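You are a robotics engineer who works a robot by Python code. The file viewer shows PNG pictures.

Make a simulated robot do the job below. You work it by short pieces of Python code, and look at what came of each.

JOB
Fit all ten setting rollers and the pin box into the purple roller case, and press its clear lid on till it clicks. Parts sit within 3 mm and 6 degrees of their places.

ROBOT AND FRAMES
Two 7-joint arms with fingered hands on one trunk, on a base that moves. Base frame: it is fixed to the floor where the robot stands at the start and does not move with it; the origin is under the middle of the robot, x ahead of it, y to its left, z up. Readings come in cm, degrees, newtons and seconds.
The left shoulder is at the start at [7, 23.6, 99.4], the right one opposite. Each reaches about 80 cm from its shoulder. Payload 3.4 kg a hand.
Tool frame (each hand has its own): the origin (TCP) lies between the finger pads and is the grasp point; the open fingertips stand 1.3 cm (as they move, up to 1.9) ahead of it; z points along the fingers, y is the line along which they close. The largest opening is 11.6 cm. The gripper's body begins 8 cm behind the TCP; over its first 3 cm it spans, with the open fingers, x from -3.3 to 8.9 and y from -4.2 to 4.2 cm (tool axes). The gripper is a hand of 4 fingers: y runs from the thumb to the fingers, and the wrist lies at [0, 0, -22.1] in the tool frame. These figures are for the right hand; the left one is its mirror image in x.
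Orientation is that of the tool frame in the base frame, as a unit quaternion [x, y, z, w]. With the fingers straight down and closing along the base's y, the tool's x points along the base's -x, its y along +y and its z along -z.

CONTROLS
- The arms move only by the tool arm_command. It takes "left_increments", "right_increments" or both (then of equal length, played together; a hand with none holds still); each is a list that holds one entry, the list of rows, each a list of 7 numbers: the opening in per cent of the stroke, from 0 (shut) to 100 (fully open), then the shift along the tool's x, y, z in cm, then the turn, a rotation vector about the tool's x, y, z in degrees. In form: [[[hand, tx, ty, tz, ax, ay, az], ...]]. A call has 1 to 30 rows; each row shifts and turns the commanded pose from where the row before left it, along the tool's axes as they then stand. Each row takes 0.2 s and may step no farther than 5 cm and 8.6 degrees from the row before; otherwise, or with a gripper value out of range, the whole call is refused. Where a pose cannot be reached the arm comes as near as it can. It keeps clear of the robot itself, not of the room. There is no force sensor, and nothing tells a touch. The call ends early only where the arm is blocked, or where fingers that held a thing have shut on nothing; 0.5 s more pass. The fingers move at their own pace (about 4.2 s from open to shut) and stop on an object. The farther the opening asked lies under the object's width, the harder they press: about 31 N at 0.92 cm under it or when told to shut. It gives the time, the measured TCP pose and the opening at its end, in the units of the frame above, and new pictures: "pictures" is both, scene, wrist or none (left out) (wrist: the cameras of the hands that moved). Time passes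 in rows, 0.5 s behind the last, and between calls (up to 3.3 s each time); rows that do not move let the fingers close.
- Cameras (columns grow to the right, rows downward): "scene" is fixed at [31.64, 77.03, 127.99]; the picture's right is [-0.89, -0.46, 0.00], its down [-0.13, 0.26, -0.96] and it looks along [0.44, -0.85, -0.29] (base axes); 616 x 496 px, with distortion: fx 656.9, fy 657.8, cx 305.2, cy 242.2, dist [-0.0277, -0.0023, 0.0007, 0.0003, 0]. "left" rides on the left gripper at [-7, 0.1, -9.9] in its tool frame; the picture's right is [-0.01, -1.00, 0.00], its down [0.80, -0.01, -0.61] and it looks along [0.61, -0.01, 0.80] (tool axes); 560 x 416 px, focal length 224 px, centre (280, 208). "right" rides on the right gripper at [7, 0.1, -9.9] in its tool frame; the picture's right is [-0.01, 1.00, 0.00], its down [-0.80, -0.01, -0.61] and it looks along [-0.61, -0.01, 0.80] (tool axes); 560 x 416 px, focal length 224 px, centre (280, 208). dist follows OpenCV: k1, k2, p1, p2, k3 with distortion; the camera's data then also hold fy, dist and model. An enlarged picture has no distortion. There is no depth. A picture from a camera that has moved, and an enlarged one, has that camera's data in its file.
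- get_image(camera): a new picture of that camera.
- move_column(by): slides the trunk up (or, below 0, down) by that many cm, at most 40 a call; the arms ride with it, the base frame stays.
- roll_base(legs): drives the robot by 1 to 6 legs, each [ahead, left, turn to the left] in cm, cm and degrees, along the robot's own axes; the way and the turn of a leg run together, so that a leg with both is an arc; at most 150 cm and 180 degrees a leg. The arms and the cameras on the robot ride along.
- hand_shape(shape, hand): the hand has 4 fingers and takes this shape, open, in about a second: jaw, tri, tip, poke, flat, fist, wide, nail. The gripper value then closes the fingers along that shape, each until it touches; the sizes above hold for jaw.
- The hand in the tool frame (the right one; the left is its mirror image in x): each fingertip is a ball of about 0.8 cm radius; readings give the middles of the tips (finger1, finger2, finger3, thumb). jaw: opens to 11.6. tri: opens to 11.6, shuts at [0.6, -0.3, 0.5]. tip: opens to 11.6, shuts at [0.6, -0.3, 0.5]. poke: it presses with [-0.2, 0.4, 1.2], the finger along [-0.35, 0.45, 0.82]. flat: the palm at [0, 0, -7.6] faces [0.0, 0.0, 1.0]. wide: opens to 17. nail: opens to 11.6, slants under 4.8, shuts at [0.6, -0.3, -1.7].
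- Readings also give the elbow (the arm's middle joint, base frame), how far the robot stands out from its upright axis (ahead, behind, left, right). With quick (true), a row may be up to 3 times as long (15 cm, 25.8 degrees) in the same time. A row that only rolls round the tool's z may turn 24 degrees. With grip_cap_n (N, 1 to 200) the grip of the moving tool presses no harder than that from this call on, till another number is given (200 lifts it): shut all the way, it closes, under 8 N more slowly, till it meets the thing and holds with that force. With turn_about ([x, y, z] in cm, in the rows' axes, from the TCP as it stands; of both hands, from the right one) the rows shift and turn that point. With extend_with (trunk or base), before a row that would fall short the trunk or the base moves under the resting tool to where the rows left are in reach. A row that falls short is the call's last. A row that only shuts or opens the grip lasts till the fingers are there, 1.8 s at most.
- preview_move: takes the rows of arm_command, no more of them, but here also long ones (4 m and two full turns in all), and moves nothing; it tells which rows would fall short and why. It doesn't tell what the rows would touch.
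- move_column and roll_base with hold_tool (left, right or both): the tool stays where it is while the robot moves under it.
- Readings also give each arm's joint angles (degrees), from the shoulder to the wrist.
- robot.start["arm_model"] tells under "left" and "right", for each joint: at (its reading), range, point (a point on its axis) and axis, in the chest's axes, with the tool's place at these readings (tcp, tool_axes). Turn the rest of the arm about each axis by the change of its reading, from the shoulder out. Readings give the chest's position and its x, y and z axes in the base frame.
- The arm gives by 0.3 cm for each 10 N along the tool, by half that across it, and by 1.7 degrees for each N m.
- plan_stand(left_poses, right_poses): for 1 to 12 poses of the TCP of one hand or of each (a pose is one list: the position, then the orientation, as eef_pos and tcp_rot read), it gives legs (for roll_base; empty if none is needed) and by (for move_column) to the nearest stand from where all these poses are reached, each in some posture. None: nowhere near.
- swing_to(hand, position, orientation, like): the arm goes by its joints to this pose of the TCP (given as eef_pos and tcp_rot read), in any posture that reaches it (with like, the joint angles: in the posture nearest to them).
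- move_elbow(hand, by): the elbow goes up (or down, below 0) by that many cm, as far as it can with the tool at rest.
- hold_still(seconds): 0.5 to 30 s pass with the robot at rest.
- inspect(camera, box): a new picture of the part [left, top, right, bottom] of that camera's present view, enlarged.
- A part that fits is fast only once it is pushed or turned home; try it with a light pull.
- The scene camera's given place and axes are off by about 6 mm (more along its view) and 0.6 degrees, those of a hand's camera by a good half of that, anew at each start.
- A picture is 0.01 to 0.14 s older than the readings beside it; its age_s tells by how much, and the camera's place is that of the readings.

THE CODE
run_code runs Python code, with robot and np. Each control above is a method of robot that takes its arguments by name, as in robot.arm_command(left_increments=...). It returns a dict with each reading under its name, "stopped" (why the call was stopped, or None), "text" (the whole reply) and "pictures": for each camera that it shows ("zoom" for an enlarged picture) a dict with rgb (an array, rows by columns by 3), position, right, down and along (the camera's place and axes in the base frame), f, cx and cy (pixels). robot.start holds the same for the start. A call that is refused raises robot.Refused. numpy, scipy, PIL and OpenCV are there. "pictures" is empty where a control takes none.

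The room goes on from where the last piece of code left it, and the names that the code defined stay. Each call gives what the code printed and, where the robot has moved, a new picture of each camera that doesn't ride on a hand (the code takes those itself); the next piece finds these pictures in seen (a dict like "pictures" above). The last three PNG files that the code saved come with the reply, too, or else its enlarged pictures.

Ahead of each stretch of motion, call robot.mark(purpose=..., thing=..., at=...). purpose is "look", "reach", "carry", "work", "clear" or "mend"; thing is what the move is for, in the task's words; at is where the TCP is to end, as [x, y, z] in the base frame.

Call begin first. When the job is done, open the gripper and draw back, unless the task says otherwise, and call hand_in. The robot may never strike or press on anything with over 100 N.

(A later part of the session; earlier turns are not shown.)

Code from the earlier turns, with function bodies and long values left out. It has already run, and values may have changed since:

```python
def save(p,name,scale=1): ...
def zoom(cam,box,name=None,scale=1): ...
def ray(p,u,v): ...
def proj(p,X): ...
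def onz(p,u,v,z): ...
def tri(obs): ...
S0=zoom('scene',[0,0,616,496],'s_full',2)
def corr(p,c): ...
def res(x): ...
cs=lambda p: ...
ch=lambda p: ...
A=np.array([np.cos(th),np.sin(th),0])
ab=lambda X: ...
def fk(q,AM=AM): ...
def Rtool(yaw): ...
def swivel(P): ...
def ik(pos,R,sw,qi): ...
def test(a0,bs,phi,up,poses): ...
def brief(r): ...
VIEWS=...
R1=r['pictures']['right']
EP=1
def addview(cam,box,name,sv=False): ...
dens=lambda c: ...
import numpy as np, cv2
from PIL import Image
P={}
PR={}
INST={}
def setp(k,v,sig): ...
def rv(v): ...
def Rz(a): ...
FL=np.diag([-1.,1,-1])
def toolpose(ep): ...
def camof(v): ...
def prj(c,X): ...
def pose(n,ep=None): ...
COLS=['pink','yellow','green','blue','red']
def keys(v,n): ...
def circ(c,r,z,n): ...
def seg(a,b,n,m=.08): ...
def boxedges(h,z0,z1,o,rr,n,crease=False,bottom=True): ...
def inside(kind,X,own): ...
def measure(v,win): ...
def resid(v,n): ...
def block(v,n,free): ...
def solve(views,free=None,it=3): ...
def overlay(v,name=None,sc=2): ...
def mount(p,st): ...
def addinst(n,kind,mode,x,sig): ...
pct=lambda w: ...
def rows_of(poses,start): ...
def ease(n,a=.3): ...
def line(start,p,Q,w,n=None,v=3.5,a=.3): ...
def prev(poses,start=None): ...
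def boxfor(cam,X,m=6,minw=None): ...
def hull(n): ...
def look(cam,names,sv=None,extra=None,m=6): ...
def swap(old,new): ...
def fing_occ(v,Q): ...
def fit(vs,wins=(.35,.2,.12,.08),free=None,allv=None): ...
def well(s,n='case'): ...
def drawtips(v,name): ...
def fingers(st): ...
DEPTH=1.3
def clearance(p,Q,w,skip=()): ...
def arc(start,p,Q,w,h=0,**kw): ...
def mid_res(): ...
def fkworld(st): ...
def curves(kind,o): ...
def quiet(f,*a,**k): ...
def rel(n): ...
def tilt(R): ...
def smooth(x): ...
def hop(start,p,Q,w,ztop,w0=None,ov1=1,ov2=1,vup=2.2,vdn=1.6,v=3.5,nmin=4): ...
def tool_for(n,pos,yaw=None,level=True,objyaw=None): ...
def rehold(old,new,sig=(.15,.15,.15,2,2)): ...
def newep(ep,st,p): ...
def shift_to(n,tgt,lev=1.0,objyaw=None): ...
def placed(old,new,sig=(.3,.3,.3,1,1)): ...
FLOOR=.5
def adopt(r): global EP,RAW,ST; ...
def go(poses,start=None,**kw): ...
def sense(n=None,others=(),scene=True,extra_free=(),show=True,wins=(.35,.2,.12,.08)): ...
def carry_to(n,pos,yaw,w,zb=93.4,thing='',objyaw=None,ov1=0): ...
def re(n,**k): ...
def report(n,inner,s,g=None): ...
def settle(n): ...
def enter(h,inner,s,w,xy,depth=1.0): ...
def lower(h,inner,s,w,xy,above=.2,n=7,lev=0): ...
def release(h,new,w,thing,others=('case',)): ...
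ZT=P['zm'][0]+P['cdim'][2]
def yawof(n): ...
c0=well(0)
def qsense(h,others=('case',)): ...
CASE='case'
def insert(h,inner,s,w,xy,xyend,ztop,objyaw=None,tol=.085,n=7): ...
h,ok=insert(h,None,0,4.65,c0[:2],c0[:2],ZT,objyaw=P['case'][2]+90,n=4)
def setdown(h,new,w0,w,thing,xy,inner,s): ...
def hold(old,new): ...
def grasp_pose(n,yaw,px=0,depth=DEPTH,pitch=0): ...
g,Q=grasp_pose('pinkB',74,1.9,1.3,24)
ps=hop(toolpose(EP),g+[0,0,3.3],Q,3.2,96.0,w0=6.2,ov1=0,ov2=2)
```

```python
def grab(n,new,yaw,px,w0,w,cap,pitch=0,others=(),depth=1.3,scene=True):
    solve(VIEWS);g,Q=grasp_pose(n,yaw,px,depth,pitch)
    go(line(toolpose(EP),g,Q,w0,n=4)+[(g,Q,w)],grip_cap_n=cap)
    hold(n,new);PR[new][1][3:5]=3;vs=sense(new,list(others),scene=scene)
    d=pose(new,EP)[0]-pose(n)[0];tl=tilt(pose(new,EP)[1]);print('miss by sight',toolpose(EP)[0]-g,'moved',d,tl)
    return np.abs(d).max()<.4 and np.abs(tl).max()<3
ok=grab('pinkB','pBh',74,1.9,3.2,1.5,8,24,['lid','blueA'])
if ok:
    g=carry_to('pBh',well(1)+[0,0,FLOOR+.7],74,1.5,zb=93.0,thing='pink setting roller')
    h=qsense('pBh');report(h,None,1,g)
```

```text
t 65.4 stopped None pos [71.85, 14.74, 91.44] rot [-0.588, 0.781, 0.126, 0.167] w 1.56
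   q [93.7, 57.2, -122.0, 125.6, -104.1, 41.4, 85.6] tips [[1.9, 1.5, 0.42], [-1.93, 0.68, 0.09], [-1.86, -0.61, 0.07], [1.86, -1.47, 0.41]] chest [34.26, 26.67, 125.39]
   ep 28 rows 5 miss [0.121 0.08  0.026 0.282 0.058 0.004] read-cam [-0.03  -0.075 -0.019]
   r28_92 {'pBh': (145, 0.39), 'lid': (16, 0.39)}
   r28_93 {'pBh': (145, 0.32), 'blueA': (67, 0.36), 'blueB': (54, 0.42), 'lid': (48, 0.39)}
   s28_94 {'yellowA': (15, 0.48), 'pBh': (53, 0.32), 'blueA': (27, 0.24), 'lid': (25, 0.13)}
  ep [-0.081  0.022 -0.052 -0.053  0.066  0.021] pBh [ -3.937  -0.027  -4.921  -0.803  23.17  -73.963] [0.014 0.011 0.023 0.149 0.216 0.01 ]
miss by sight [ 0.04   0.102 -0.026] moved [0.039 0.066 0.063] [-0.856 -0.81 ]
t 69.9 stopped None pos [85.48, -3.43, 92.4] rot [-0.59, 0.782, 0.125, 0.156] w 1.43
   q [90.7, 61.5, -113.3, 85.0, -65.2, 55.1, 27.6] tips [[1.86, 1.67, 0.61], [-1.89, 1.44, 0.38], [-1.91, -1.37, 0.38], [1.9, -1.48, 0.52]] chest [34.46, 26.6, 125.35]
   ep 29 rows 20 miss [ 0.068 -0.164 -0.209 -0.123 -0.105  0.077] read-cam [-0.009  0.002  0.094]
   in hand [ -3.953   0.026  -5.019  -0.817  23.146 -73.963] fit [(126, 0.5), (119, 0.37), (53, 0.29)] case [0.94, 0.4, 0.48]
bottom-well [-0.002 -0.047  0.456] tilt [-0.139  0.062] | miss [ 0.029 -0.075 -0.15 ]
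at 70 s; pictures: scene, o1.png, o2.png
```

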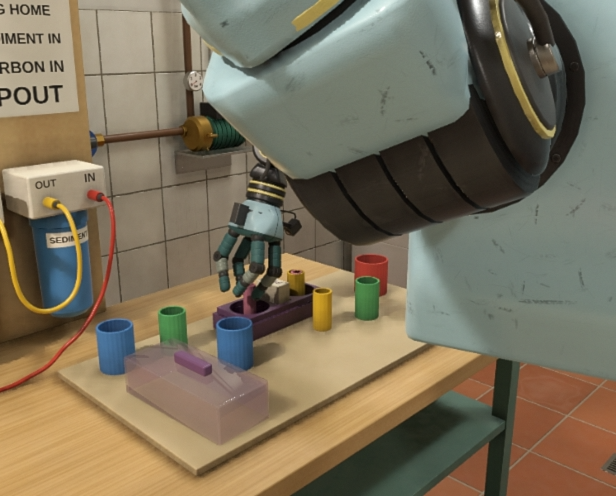

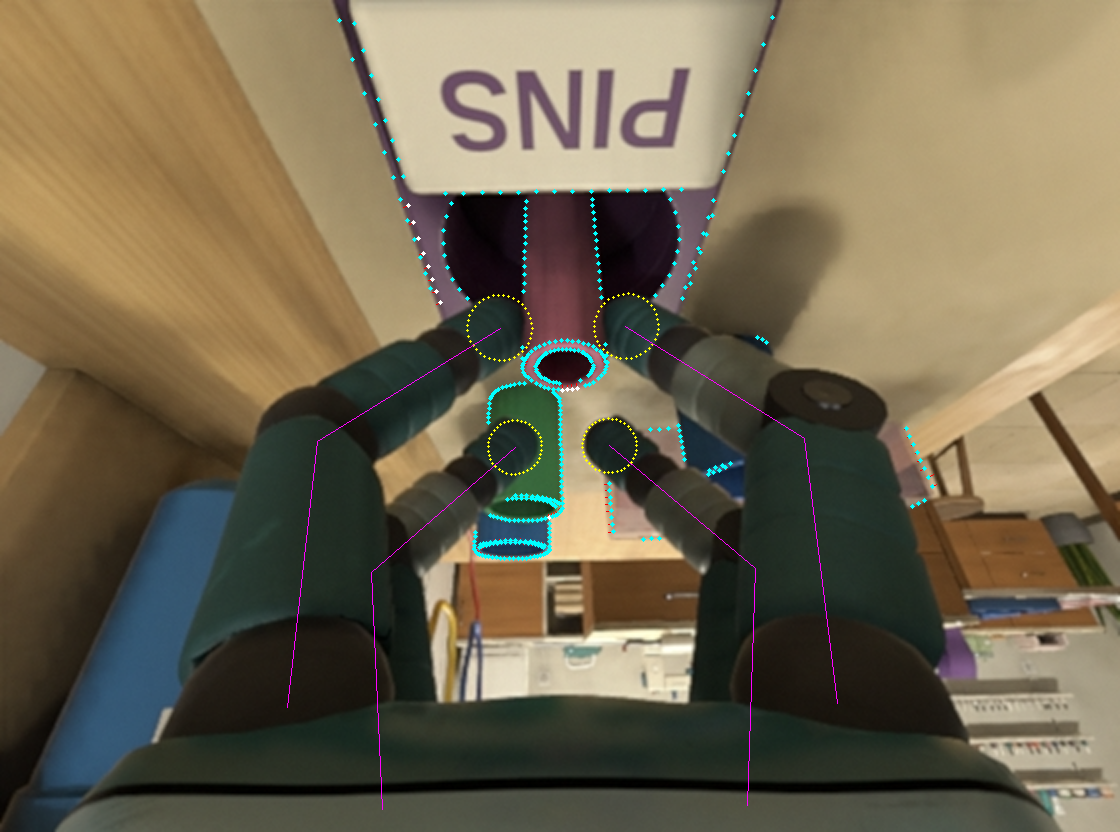

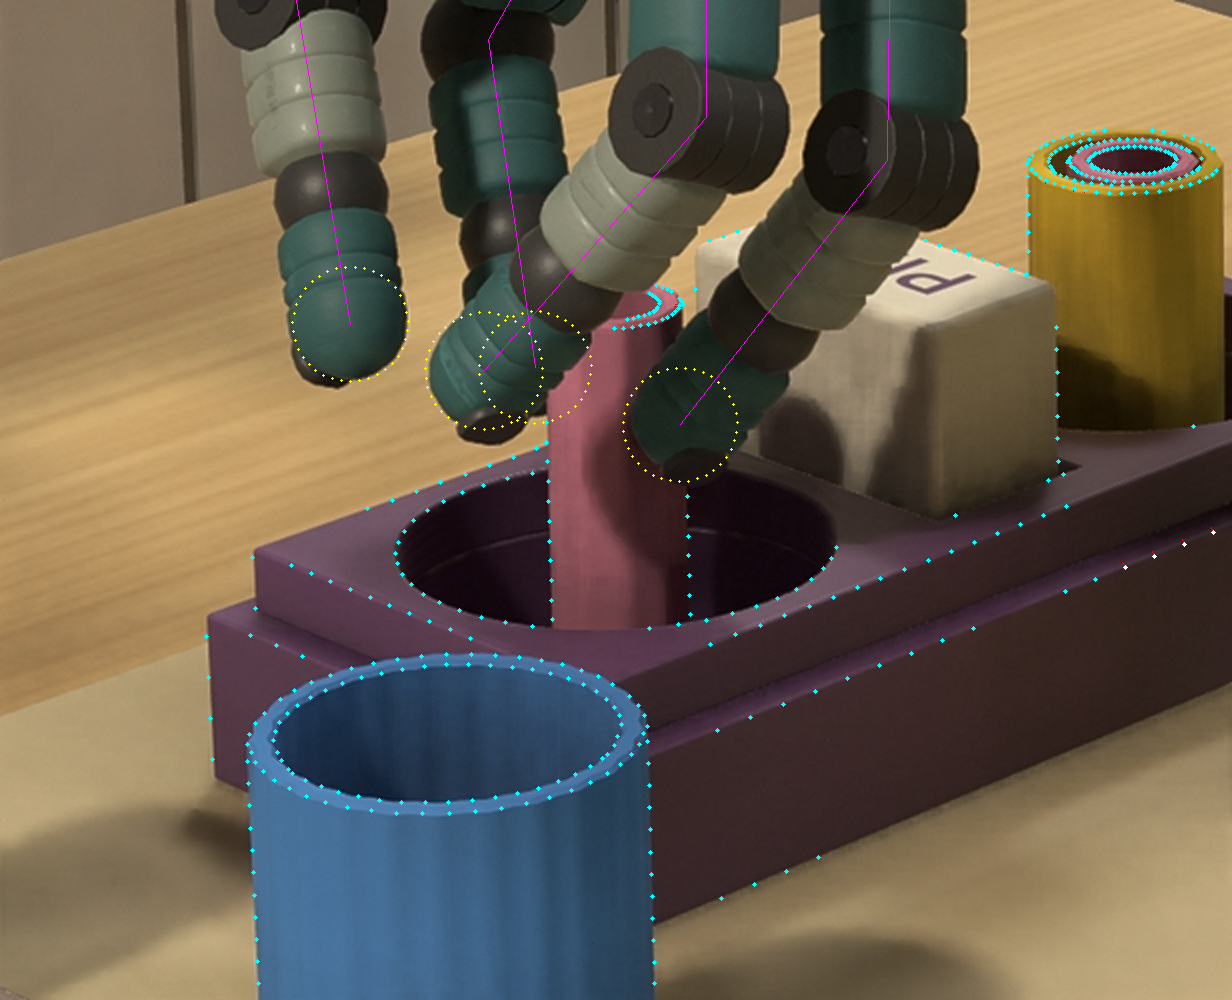

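```python
setdown(h,'pinkL',1.5,4.2,'pink setting roller',well(1)[:2],None,1)
def reach(n,yaw,px,w,w0,thing,others=(),ztop=95.2,scene=True,pitch=0):
    g,Q=grasp_pose(n,yaw,px,pitch=pitch);cl=clearance(g,Q,w);print('clearance',cl)
    assert min(cl.values())>.35
    robot.mark(purpose='reach',thing=thing,at=g.tolist())
    ps=hop(toolpose(EP),g+[0,0,3.3],Q,w,ztop,w0=w0,ov1=0,ov2=2)
    tx=prev(ps+[(g,Q,w)])['text'];assert tx.startswith('every'),tx
    go(ps);vs=sense(n,list(others),scene=scene);print('miss',toolpose(EP)[0]-g)
e=pose('pinkL')[0]-well(1)
if np.linalg.norm(e[:2])<.2:
    reach('yellowA',74,1.9,4.2,4.2,'yellow setting roller',['case'],ztop=95.8)
```

```text
t 70.5 stopped None pos [85.58, -3.41, 92.01] rot [-0.59, 0.782, 0.125, 0.156] w 1.43
   q [90.1, 61.0, -113.3, 84.4, -65.0, 54.8, 27.2] tips [[1.86, 1.67, 0.61], [-1.89, 1.44, 0.38], [-1.91, -1.37, 0.38], [1.9, -1.48, 0.52]] chest [34.47, 26.6, 125.35]
   ep 30 rows 1 miss [ 0.111 -0.058 -0.008 -0.087 -0.069 -0.079] read-cam [ 0.018 -0.01   0.088]
   in hand [ -3.974   0.024  -4.999  -0.826  23.261 -73.963] fit [(123, 0.44), (115, 0.36), (51, 0.28)] case [0.6, 0.49, 0.54]
bottom-well [ 0.123 -0.097  0.109] tilt [-0.157  0.195] | miss [ 0.126 -0.021  0.078]
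t 71.7 stopped None pos [85.54, -3.42, 91.98] rot [-0.59, 0.782, 0.125, 0.156] w 4.35
   q [90.1, 61.1, -113.3, 84.5, -65.1, 54.8, 27.2] tips [[1.92, 2.88, 0.4], [-1.9, 2.95, 0.49], [-1.97, -2.88, 0.36], [1.9, -2.96, 0.4]] chest [34.46, 26.6, 125.35]
   ep 31 rows 1 miss [-0.059 -0.05  -0.109 -0.084 -0.034 -0.109] read-cam [ 0.022 -0.006  0.081]
pinkL [85.045 -4.889 85.721 -0.478 -0.003  0.   ]
bottom-well [ 0.136 -0.018 -0.021] tilt [-0.003  0.478]
pinkL rests [ 0.135  0.016 -0.009]
clearance {'yellowA': 0.58, 'case': 1.14, 'boxC': 1.29}
t 74.0 stopped None pos [75.02, -8.09, 94.19] rot [-0.599, 0.8, 0.002, 0.0] w 4.35
   q [103.2, 75.0, -121.3, 112.3, -94.0, 71.6, 52.8] tips [[1.92, 2.88, 0.4], [-1.9, 2.95, 0.49], [-1.97, -2.88, 0.36], [1.9, -2.96, 0.4]] chest [34.3, 26.63, 125.48]
   ep 32 rows 9 miss [-0.022  0.092  0.041  0.055  0.094 -0.239] read-cam [-0.124 -0.01   0.147]
   r32_104 {'yellowA': (151, 0.53), 'case': (14, 0.25)}
   r32_105 {'yellowR': (137, 0.47), 'yellowA': (151, 0.43), 'pinkL': (36, 0.66), 'pinkR': (97, 0.31), 'blueA': (16, 0.14), 'case': (95, 0.35), 'boxC': (14, 0.25)}
   s32_106 {'redB': (29, 0.22), 'greenA': (142, 0.33), 'yellowR': (30, 0.42), 'yellowA': (107, 0.34), 'pinkR': (38, 0.19), 'case': (72, 0.35), 'boxC': (21, 0.29)}
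  ep [ 0.031 -0.006  0.106 -0.027  0.078  0.036] yellowA [74.642 -9.998  0.   ] None
miss [0.009 0.086 3.447]
at 74 s; pictures: scene, o1.png, o2.png
```

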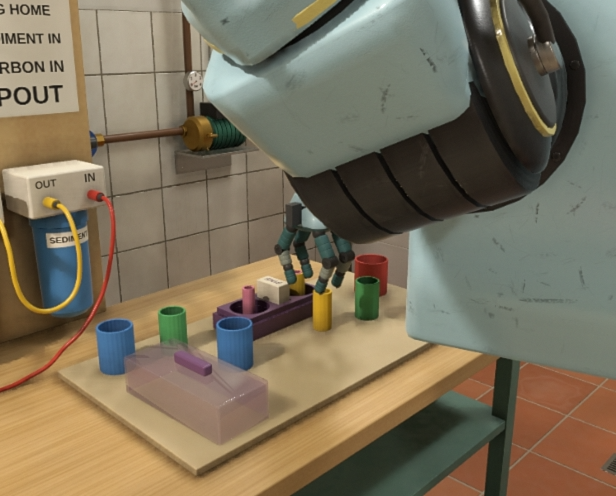

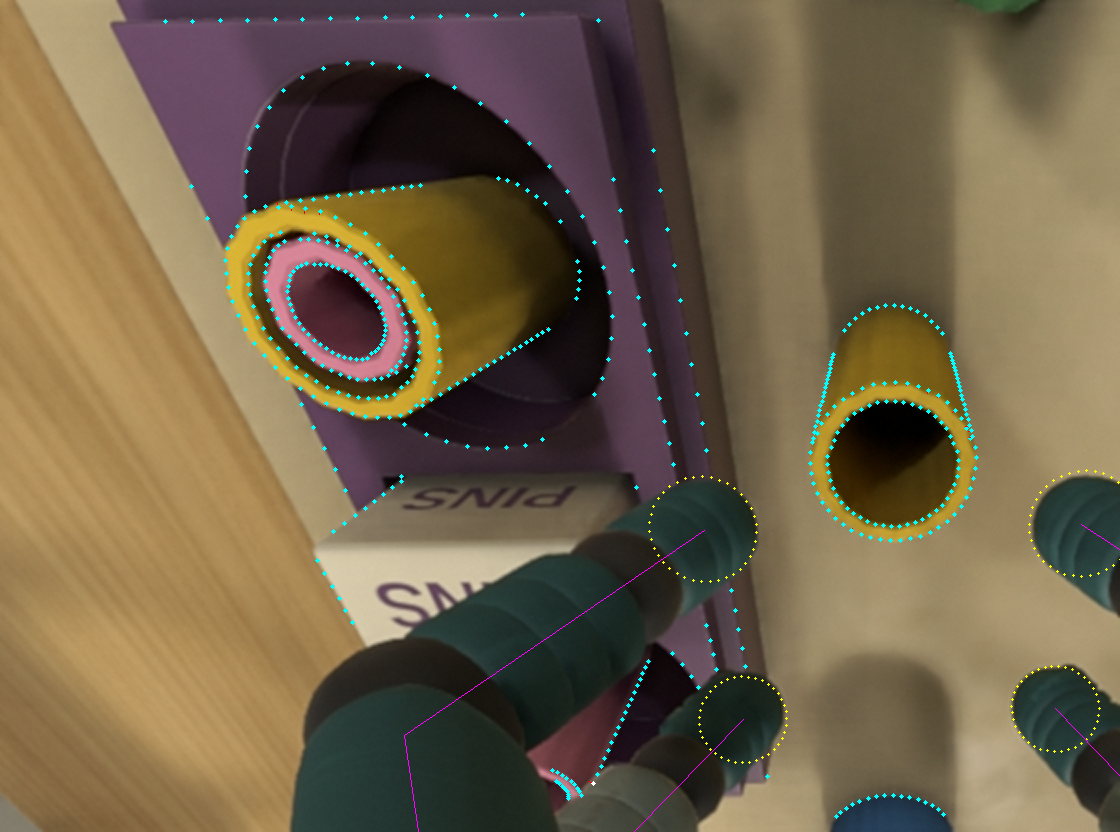

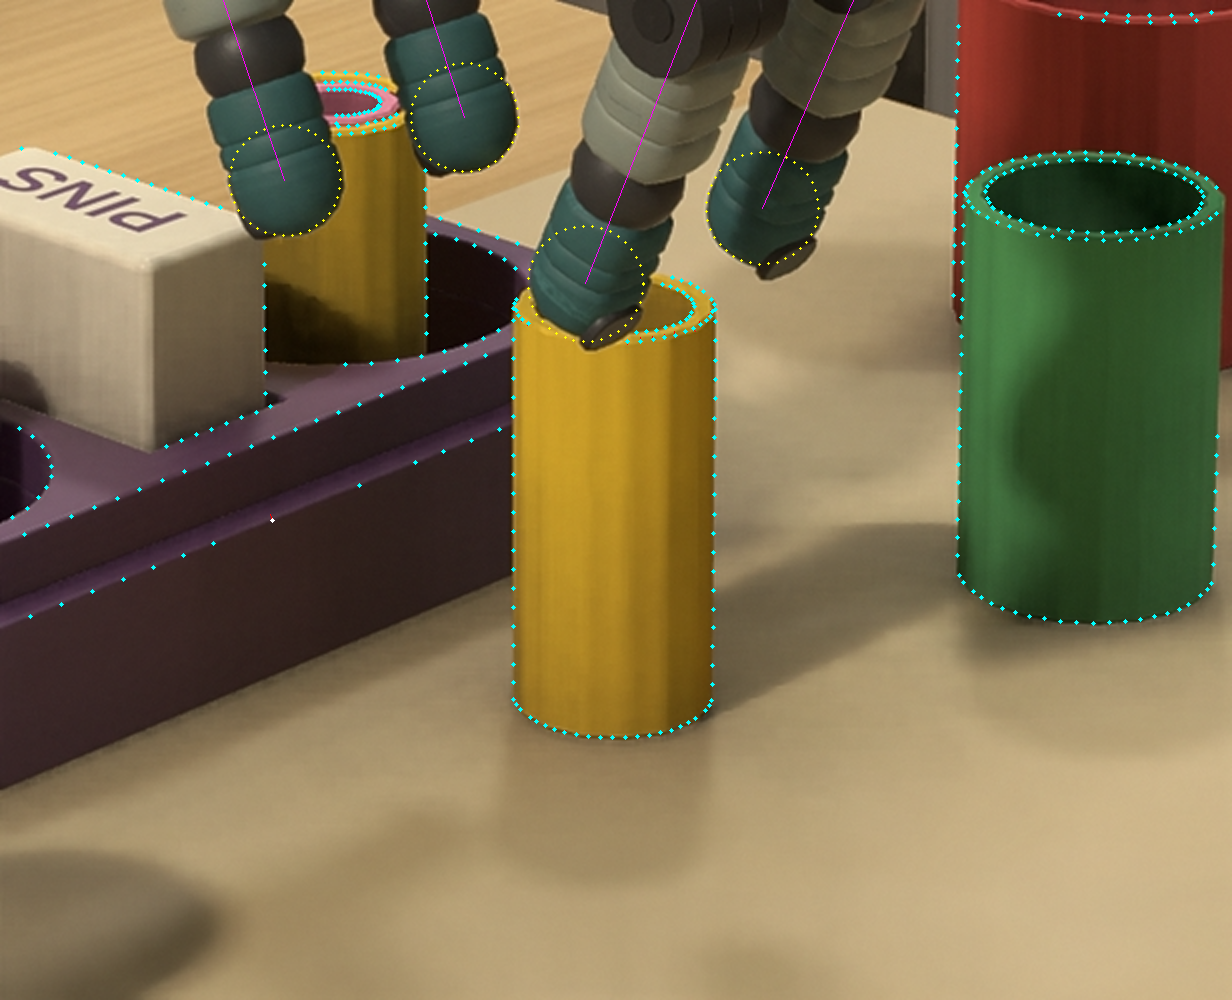

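```python
def recheck(names):
    vs=[look('scene',[n],m=25) for n in names]+[look('scene',[CASE],extra=[well(0)+[0,0,8]])];fit(vs,wins=(.2,.1,.08),free=list(names),allv=VIEWS[-12:])
    for n in names:print(n,pose(n)[0]-well(1 if n[-1]=='L' else -1 if n[-1]=='R' else 0)-[0,0,FLOOR])
recheck(['pinkL'])
ok=grab('yellowA','yAh',74,1.9,4.2,2.5,8,0,['case'])
if ok:
    pk=pose('pinkL')[0]
    g=carry_to('yAh',pk+[0,0,6.29+.8],74,2.5,thing='yellow setting roller')
    h=qsense('yAh');report(h,'pinkL',1,g)
```

```text
s32_107 {'yellowR': (20, 0.35), 'pinkL': (123, 0.35), 'pinkR': (38, 0.22), 'blueA': (123, 0.29), 'case': (112, 0.4), 'boxC': (35, 0.29), 'lid': (4, 0.06)}
   s32_108 {'yellowR': (30, 0.46), 'yellowA': (106, 0.41), 'pinkL': (122, 0.32), 'pinkR': (38, 0.21), 'blueA': (130, 0.25), 'case': (134, 0.34), 'boxC': (35, 0.3), 'lid': (4, 0.08)}
pinkL [ 0.134  0.017 -0.007]
t 76.7 stopped None pos [75.15, -8.04, 90.76] rot [-0.603, 0.798, 0.001, -0.002] w 2.42
   q [98.5, 72.5, -122.6, 109.4, -95.9, 66.2, 52.7] tips [[1.85, 2.12, 0.37], [-1.86, 1.42, 0.3], [-1.92, -1.44, 0.28], [1.99, -2.04, 0.46]] chest [34.29, 26.64, 125.48]
   ep 33 rows 5 miss [0.095 0.086 0.097 0.144 0.072 0.226] read-cam [-0.113  0.049 -0.034]
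   r33_109 {'yAh': (149, 0.51), 'case': (12, 0.53)}
   r33_110 {'yellowR': (124, 0.44), 'yAh': (149, 0.48), 'pinkL': (5, 0.64), 'pinkR': (96, 0.43), 'blueA': (21, 0.5), 'case': (72, 0.29), 'boxC': (17, 0.11)}
   s33_111 {'redB': (30, 0.21), 'greenA': (142, 0.34), 'yellowR': (12, 0.4), 'yAh': (56, 0.43), 'pinkR': (28, 0.25), 'case': (44, 0.23), 'boxC': (12, 0.05)}
  ep [-0.067 -0.03  -0.072 -0.093  0.224  0.024] yAh [ -1.991   0.006  -5.482  -0.197  -0.216 -74.189] [0.014 0.012 0.02  0.153 0.171 0.01 ]
miss by sight [0.028 0.057 0.024] moved [-0.023 -0.027  0.003] [ 0.049 -0.205]
t 79.4 stopped None pos [85.49, -2.96, 98.2] rot [-0.6, 0.8, -0.002, -0.001] w 2.45
   q [101.2, 52.3, -113.9, 89.5, -83.0, 75.2, 50.6] tips [[1.98, 2.24, 0.48], [-1.85, 1.74, 0.38], [-1.95, -1.89, 0.52], [1.9, -2.04, 0.57]] chest [34.19, 26.69, 125.36]
   ep 34 rows 11 miss [-0.113 -0.069 -0.14   0.027 -0.205 -0.139] read-cam [-0.021  0.048  0.046]
   in hand [ -2.053   0.074  -5.526   0.163   0.095 -74.189] fit [(151, 0.49), (152, 0.44), (62, 0.27)] case [0.5, 0.22, 0.41]
bottom-well [-0.064 -0.083  6.954] tilt [0.173 0.18 ] | vs inner top [-0.2   -0.095] gap 0.69 | inner-well [ 0.135  0.012 -0.008] tilt [0.002 0.001] | miss [-0.135 -0.059 -0.081]
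at 79 s; pictures: scene, o1.png, o2.png
```

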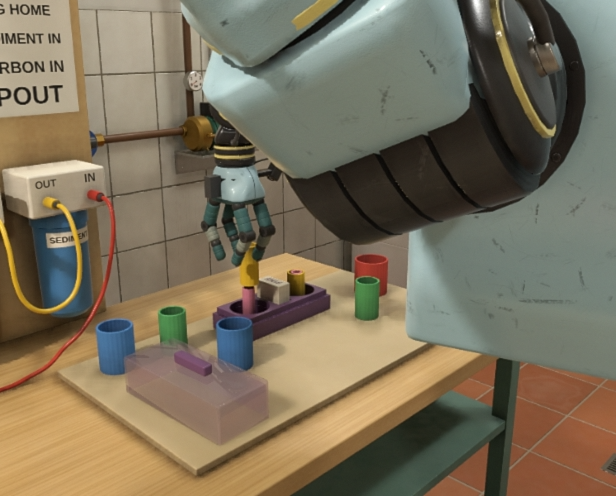

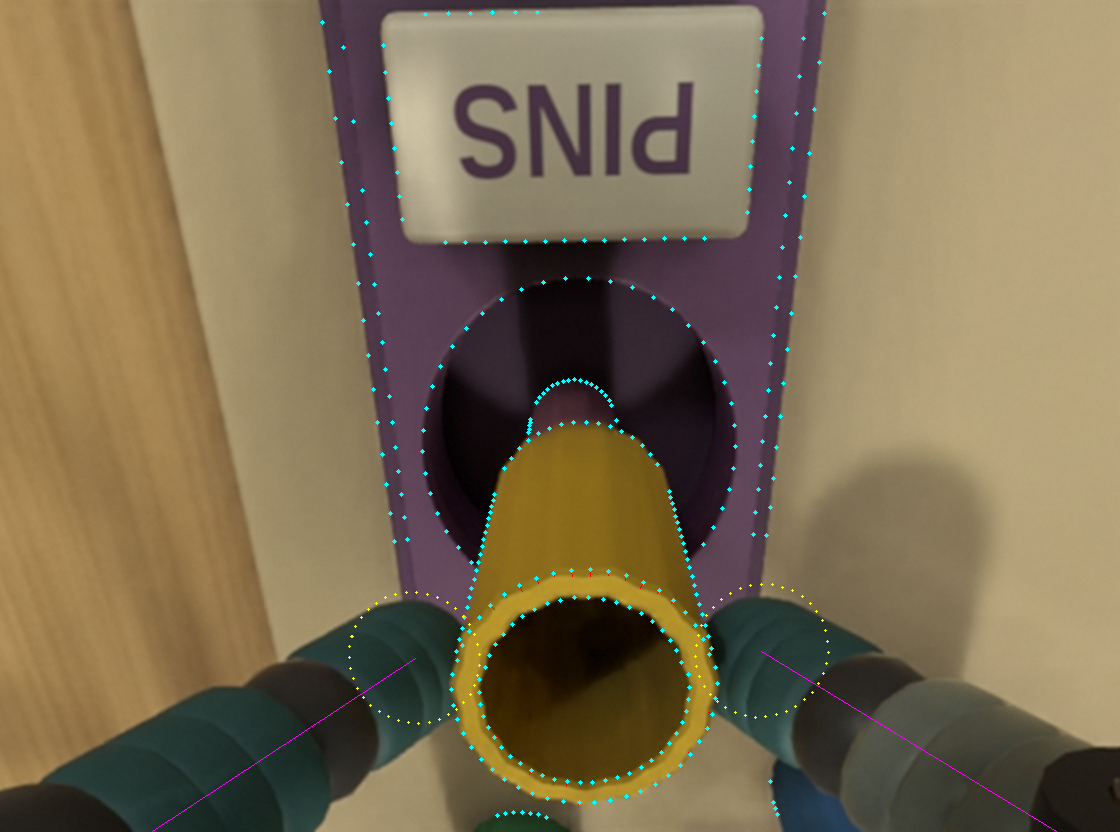

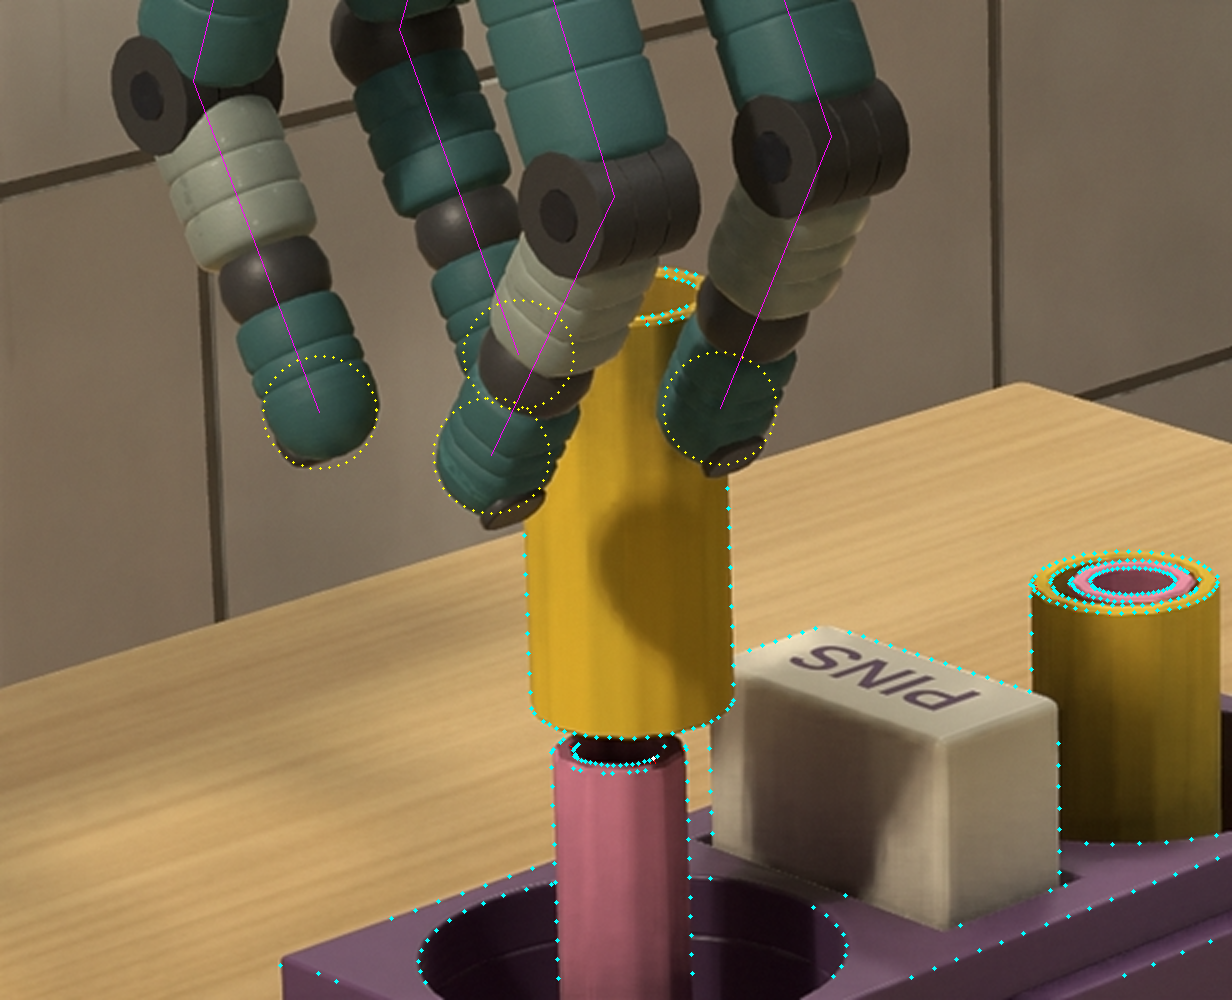

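```python
h,ok=insert(h,'pinkL',1,2.5,pk[:2],(pk+.55*(well(1)-pk))[:2],pk[2]+6.29);print(ok)
```

```text
t 80.2 stopped None pos [85.67, -3.0, 98.03] rot [-0.6, 0.8, -0.001, -0.001] w 2.45
   q [100.9, 51.9, -113.9, 88.8, -82.9, 75.0, 50.4] tips [[1.98, 2.24, 0.48], [-1.85, 1.74, 0.38], [-1.95, -1.89, 0.52], [1.9, -2.04, 0.57]] chest [34.22, 26.69, 125.36]
   ep 35 rows 2 miss [ 0.045 -0.083  0.055  0.014  0.11  -0.021] read-cam [-0.052 -0.002  0.079]
   in hand [ -2.054   0.073  -5.512   0.145   0.06  -74.189] fit [(152, 0.48), (151, 0.44), (63, 0.25)] case [0.42, 0.32, 0.38]
bottom-well [ 0.132 -0.1    6.797] tilt [0.2   0.099] | vs inner top [-0.003 -0.112] gap 0.53 | inner-well [ 0.135  0.012 -0.008] tilt [0.002 0.001] | miss [ 0.015 -0.104  0.147]
t 80.9 stopped None pos [85.81, -2.77, 97.62] rot [-0.6, 0.8, -0.001, -0.001] w 2.45
   q [100.5, 51.6, -114.0, 88.6, -83.1, 74.6, 50.5] tips [[1.98, 2.24, 0.48], [-1.85, 1.74, 0.38], [-1.95, -1.89, 0.52], [1.9, -2.04, 0.57]] chest [34.22, 26.69, 125.36]
   ep 36 rows 1 miss [ 0.091 -0.038 -0.11  -0.033 -0.093  0.108] read-cam [ 0.025  0.175 -0.018]
   in hand [ -2.054   0.072  -5.513   0.134   0.076 -74.189] fit [(152, 0.47), (151, 0.44), (63, 0.28)] case [0.43, 0.28, 0.41]
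bottom-well [0.191 0.011 6.429] tilt [0.224 0.175] | vs inner top [ 0.056 -0.001] gap 0.16 | inner-well [ 0.135  0.012 -0.008] tilt [0.002 0.001] | miss [ 0.058  0.005 -0.075]
t 81.9 stopped None pos [85.77, -2.88, 96.77] rot [-0.6, 0.8, -0.002, -0.001] w 2.45
   q [99.4, 51.4, -114.2, 88.4, -83.6, 73.5, 50.7] tips [[1.98, 2.24, 0.48], [-1.85, 1.74, 0.38], [-1.95, -1.89, 0.52], [1.9, -2.04, 0.57]] chest [34.21, 26.69, 125.36]
   ep 37 rows 3 miss [-0.151  0.063  0.041  0.003 -0.167  0.107] read-cam [ 0.208 -0.041  0.003]
   in hand [ -2.049   0.069  -5.512   0.107   0.015 -74.189] fit [(152, 0.45), (151, 0.5), (60, 0.26)] case [0.68, 0.39, 0.42]
bottom-well [0.123 0.079 5.53 ] tilt [0.098 0.134] | vs inner top [-0.012  0.069] gap -0.74 | inner-well [ 0.135  0.012 -0.008] tilt [0.002 0.001] | miss [-0.041  0.064  0.048]
t 83.6 stopped None pos [85.6, -2.92, 91.41] rot [-0.6, 0.8, 0.0, 0.001] w 2.45
   q [93.0, 49.5, -115.3, 85.2, -86.0, 67.1, 50.3] tips [[1.98, 2.24, 0.48], [-1.85, 1.74, 0.38], [-1.95, -1.89, 0.52], [1.9, -2.04, 0.57]] chest [34.21, 26.69, 125.36]
   ep 38 rows 7 miss [ 0.072 -0.055  0.111  0.099 -0.121  0.122] read-cam [-0.077  0.053 -0.098]
   in hand [ -2.023   0.074  -5.513   0.124  -0.267 -74.189] fit [(139, 0.29), (151, 0.4), (21, 0.44)] case [0.37, 0.22, 0.48]
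bottom-well [0.152 0.03  0.186] tilt [-0.109 -0.314] | vs inner top [ 0.005 -0.015] gap -6.08 | inner-well [ 0.135  0.012 -0.008] tilt [0.002 0.001] | miss [ 0.077 -0.011  0.042]
True
at 84 s; pictures: scene, o1.png, o2.png
```

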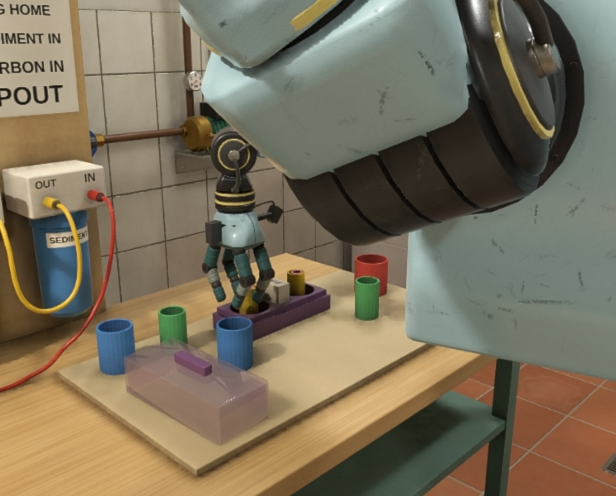

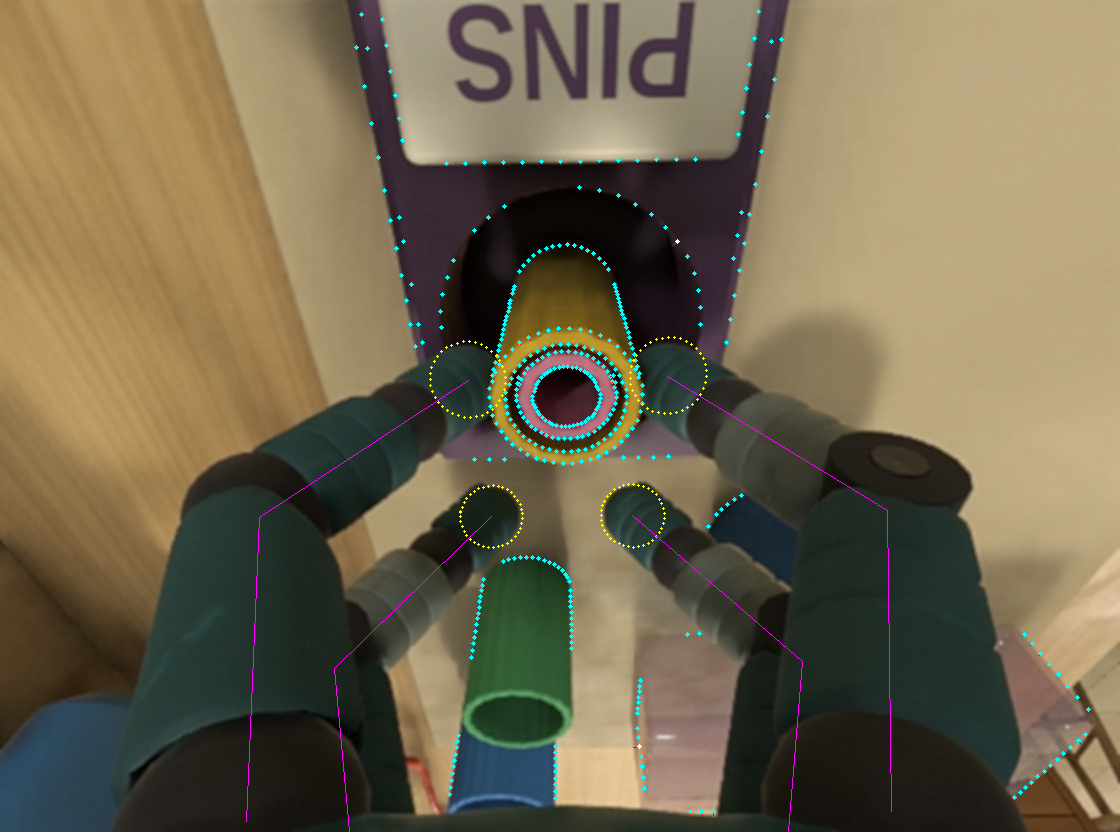

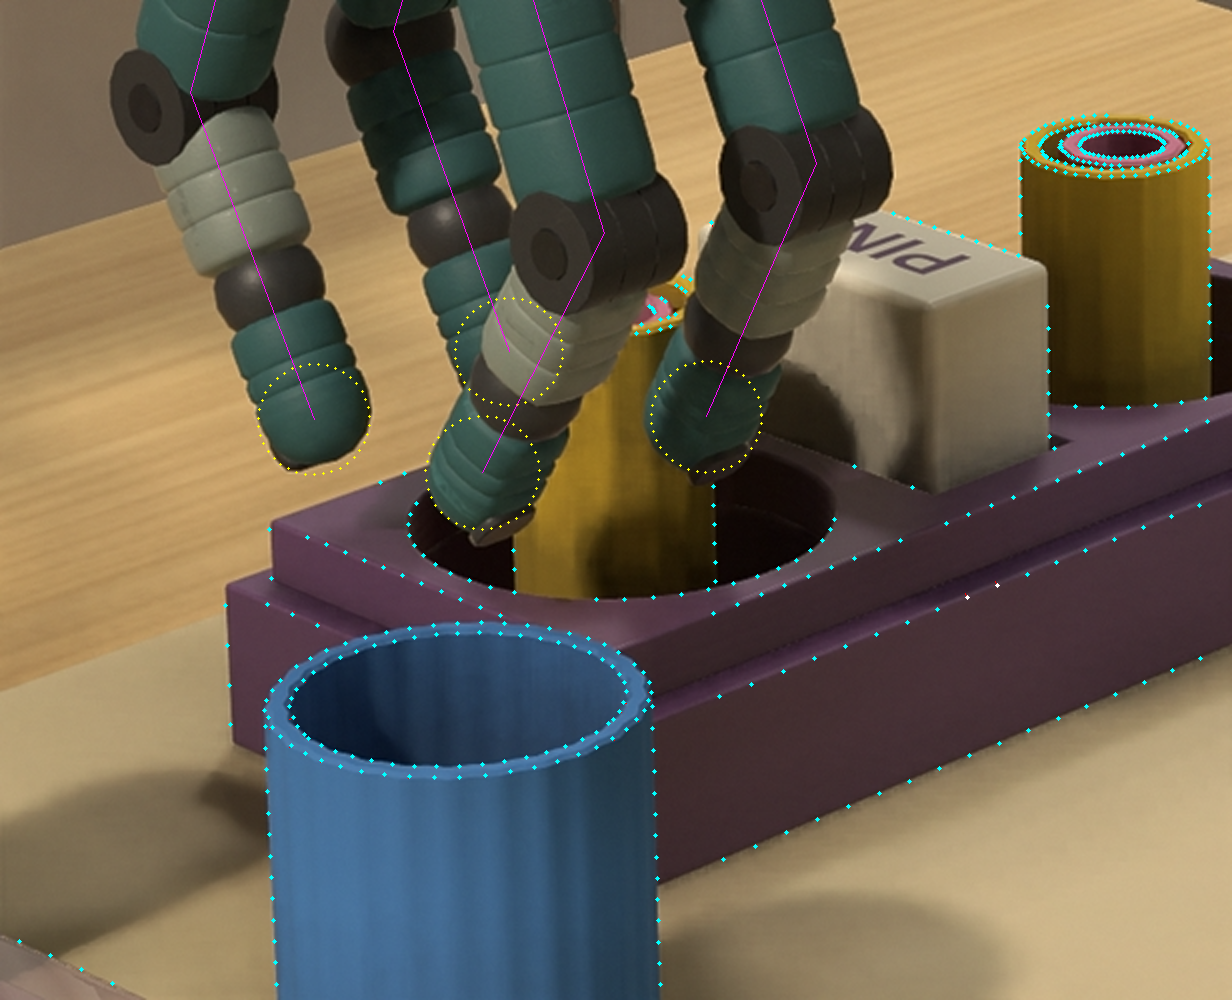

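```python
setdown(h,'yellowL',2.5,4.2,'yellow setting roller',well(1)[:2],'pinkL',1)
cS=camof(dict(cam='scene',p=S0,ep=0))
hv=[dict(cam='right',p=R1,ep=1),dict(cam='right',p=RAW,ep=EP)]+[v for v in VIEWS if v['name'] in('r27_90','r3_18','r29_96')]
c1=np.array([(203,400),(222,410),(232,440),(229,490),(221,535),(209,572),(196,605),(180,635),(157,667),(130,695),(95,728),(60,755),(30,772),(0,782)])/2
im=cv2.resize(S0['rgb'],None,fx=2,fy=2).copy()
for u in c1:cv2.circle(im,tuple(int(z) for z in u*2),3,(0,255,0),-1)
Image.fromarray(im[300:900,:500]).save('o1.png')
outs=[]
for v in hv[:2]+hv[-1:]:
    c=camof(v);im=cv2.resize(v['p']['rgb'],None,fx=2,fy=2).copy()
    for a_,col in((88,(0,255,0)),(92,(0,255,255)),(96,(255,255,255))):
        X=[]
        for u in c1:
            o,d=ray(cS,*u);X.append(o+d*(a_-o@A)/(d@A))
        if v is hv[0] and a_==92:print(np.array([ab(x) for x in X]))
        for u in prj(c,np.array(X)):cv2.circle(im,tuple(int(np.clip(z,-5000,5000)) for z in u*2),3,col,-1)
    outs.append(im)
Image.fromarray(outs[0]).save('o2.png');Image.fromarray(outs[1]).save('o3.png')
```

```text
t 84.1 stopped None pos [85.53, -2.98, 91.3] rot [-0.6, 0.8, -0.001, 0.002] w 2.45
   q [92.9, 49.6, -115.4, 85.4, -86.2, 66.8, 50.4] tips [[1.98, 2.24, 0.48], [-1.85, 1.74, 0.38], [-1.95, -1.89, 0.52], [1.9, -2.04, 0.57]] chest [34.21, 26.69, 125.36]
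   ep 39 rows 1 miss [ 0.025 -0.028 -0.027  0.103 -0.165  0.032] read-cam [-0.086 -0.005  0.054]
   in hand [ -2.028   0.07   -5.509   0.125  -0.201 -74.189] fit [(134, 0.27), (144, 0.33), (21, 0.35)] case [0.44, 0.3, 0.49]
bottom-well [0.05  0.018 0.004] tilt [-0.199 -0.3  ] | vs inner top [-0.108 -0.026] gap -6.26 | inner-well [ 0.135  0.012 -0.008] tilt [0.002 0.001] | miss [-0.024  0.008 -0.018]
t 85.1 stopped None pos [85.5, -2.99, 91.28] rot [-0.6, 0.8, 0.0, 0.001] w 4.1
   q [92.9, 49.6, -115.4, 85.5, -86.2, 66.8, 50.4] tips [[1.86, 2.98, 0.49], [-1.88, 2.82, 0.37], [-1.89, -2.75, 0.42], [1.88, -2.95, 0.49]] chest [34.21, 26.69, 125.36]
   ep 40 rows 1 miss [ 0.025 -0.037 -0.041  0.05  -0.03   0.016] read-cam [-0.092 -0.014  0.065]
yellowL [84.895 -4.866 85.735  0.266 -0.027 -0.   ]
bottom-well [-0.015  0.013 -0.003] tilt [-0.027 -0.266] | vs inner top [-0.154 -0.028] gap -6.27 | inner-well [ 0.135  0.012 -0.008] tilt [0.002 0.001]
yellowL rests [-0.017 -0.011 -0.005]
[[ 92.     38.621 108.149]
 [ 92.     37.234 107.196]
 [ 92.     36.662 104.886]
 [ 92.     37.253 101.255]
 [ 92.     38.211  98.047]
 [ 92.     39.426  95.508]
 [ 92.     40.684  93.3  ]
 [ 92.     42.139  91.398]
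 [ 92.     44.114  89.533]
 [ 92.     46.307  88.098]
 [ 92.     49.046  86.53 ]
 [ 92.     51.645  85.445]
 [ 92.     53.75   84.982]
 [ 92.     55.726  85.026]]
at 85 s; pictures: scene, o1.png, o2.png, o3.png
```

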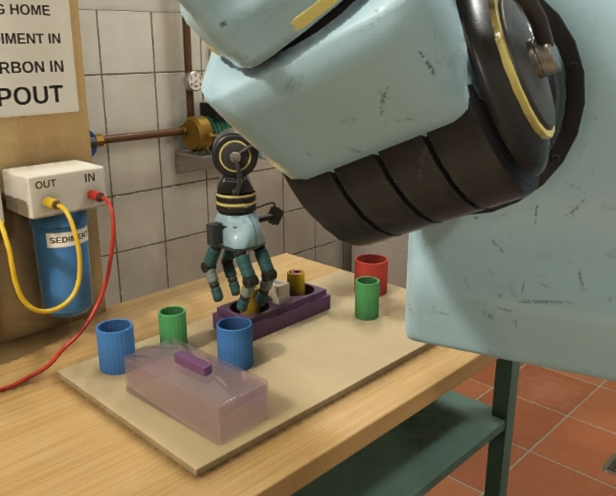

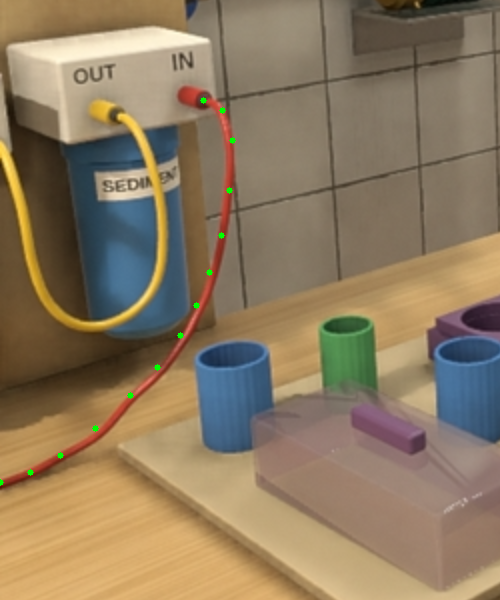

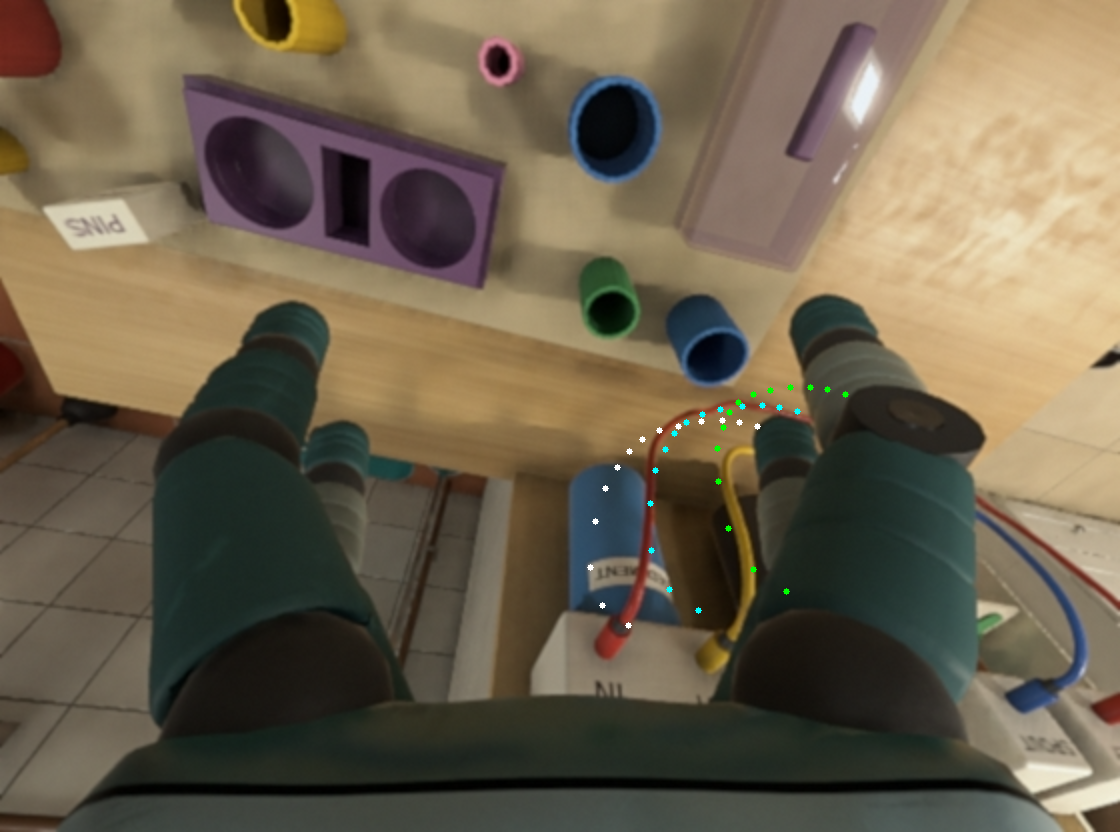

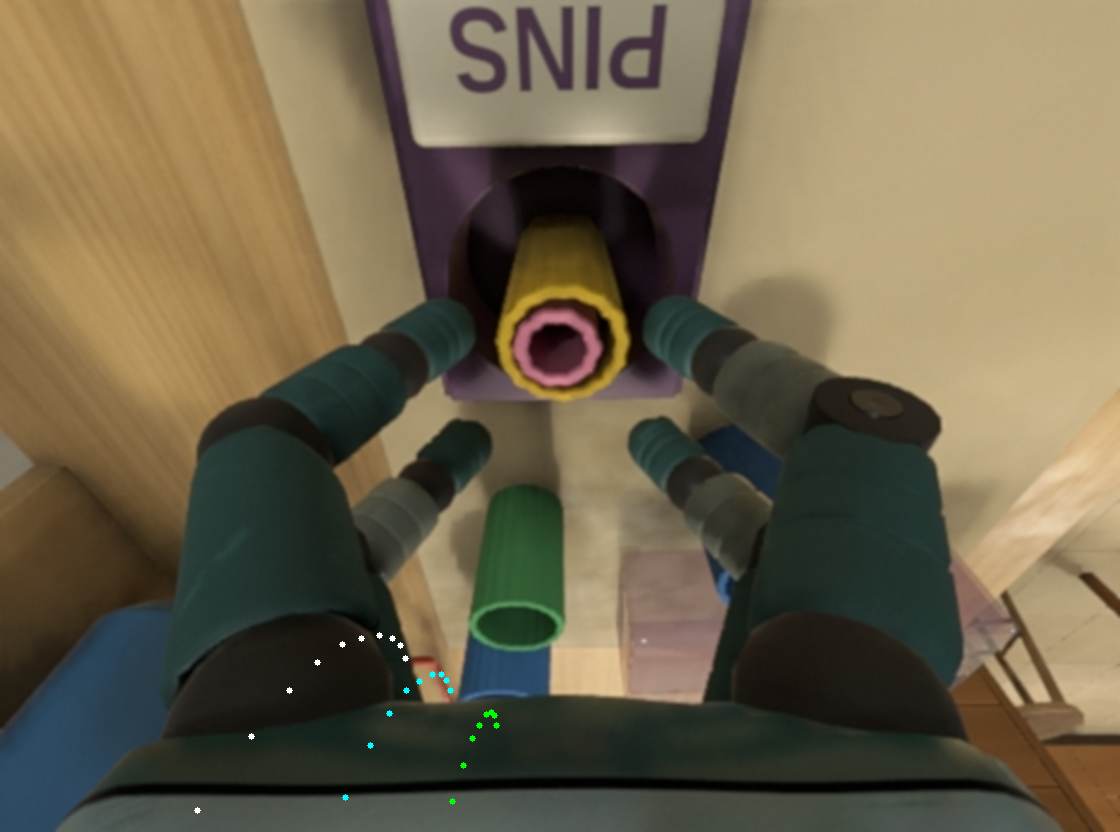

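```python
TUBE=[]
for u in dens(c1[1:]):
    o,d=ray(cS,*u);TUBE.append(o+d*(92-o@A)/(d@A))
TUBE=np.array(TUBE)
def tubeclear(p,Q,w):
    st={'right_fingertips':[[1.9,w/2+.8,.52],[-1.9,w/2+.8,.52],[-1.9,-w/2-.8,.52],[1.9,-w/2-.8,.52]]};best=9
    for dz in np.arange(0,9.1,.5):
        q=(TUBE-p-[0,0,dz])@Q
        best=min(best,np.linalg.norm(np.maximum(abs(q-[0,0,-14])-[4.3,4.4,6.3],0),axis=1).min())
        for a,b,r in fingers(st):
            d=b-a;s=np.clip((q-a)@d/(d@d),0,1);best=min(best,np.linalg.norm(q-a-s[:,None]*d,axis=1).min()-r)
    return round(best-.35,2)
for y in(74,45,15,-16):
    print(y,tubeclear(*grasp_pose('greenB',y),4.2),tubeclear(*grasp_pose('blueB',y),5.3),clearance(*grasp_pose('blueB',y),5.3))
if tubeclear(*grasp_pose('greenB',74),4.2)>1.2:
    reach('greenB',74,0,4.2,4.2,'green setting roller',['blueB','blueA'])
    recheck(['yellowL','pinkL'])
```

```text
74 1.62 -0.52 {'blueB': 0.61}
45 2.17 -0.35 {'blueB': 0.61, 'lid': 1.91}
15 3.61 0.34 {'greenB': 1.71, 'blueB': 0.61}
-16 2.8 1.46 {'greenB': 1.72, 'blueB': 0.61}
clearance {'greenB': 0.65, 'lid': 1.89}
t 88.0 stopped None pos [90.3, 7.19, 93.8] rot [-0.604, 0.797, 0.002, -0.001] w 4.1
   q [92.6, 30.1, -112.1, 70.8, -80.7, 71.2, 54.0] tips [[1.86, 2.98, 0.49], [-1.88, 2.82, 0.37], [-1.86, -2.91, 0.37], [1.88, -2.95, 0.49]] chest [34.23, 26.74, 125.33]
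   ep 41 rows 8 miss [-0.015 -0.154 -0.177 -0.055  0.066  0.282] read-cam [-0.178  0.091 -0.021]
   r41_133 {'greenB': (153, 0.52), 'blueB': (12, 0.43)}
   r41_134 {'blueA': (154, 0.31), 'greenB': (153, 0.35), 'blueB': (114, 0.53), 'lid': (31, 0.3)}
   s41_135 {'blueA': (61, 0.29), 'greenB': (108, 0.32), 'blueB': (69, 0.3), 'case': (29, 0.36), 'lid': (47, 0.28)}
  ep [-0.027  0.014 -0.007  0.071  0.018  0.021] greenB [90.493  7.253  0.   ] None
miss [-0.042 -0.14   3.116]
   s41_136 {'yellowR': (100, 0.31), 'yellowL': (107, 0.33), 'pinkL': (85, 0.36), 'pinkR': (82, 0.31), 'blueA': (123, 0.28), 'case': (127, 0.44), 'boxC': (30, 0.12), 'lid': (4, 0.27)}
   s41_137 {'yellowR': (81, 0.32), 'yellowL': (107, 0.37), 'pinkL': (85, 0.36), 'pinkR': (82, 0.27), 'blueA': (123, 0.27), 'case': (124, 0.35), 'boxC': (30, 0.16)}
   s41_138 {'yellowR': (96, 0.35), 'yellowL': (104, 0.36), 'pinkL': (85, 0.36), 'pinkR': (82, 0.32), 'blueA': (129, 0.26), 'case': (180, 0.39), 'boxC': (30, 0.1), 'lid': (4, 0.03)}
yellowL [-0.02  -0.015 -0.003]
pinkL [ 0.133  0.007 -0.001]
at 88 s; pictures: scene, o1.png, o2.png
```

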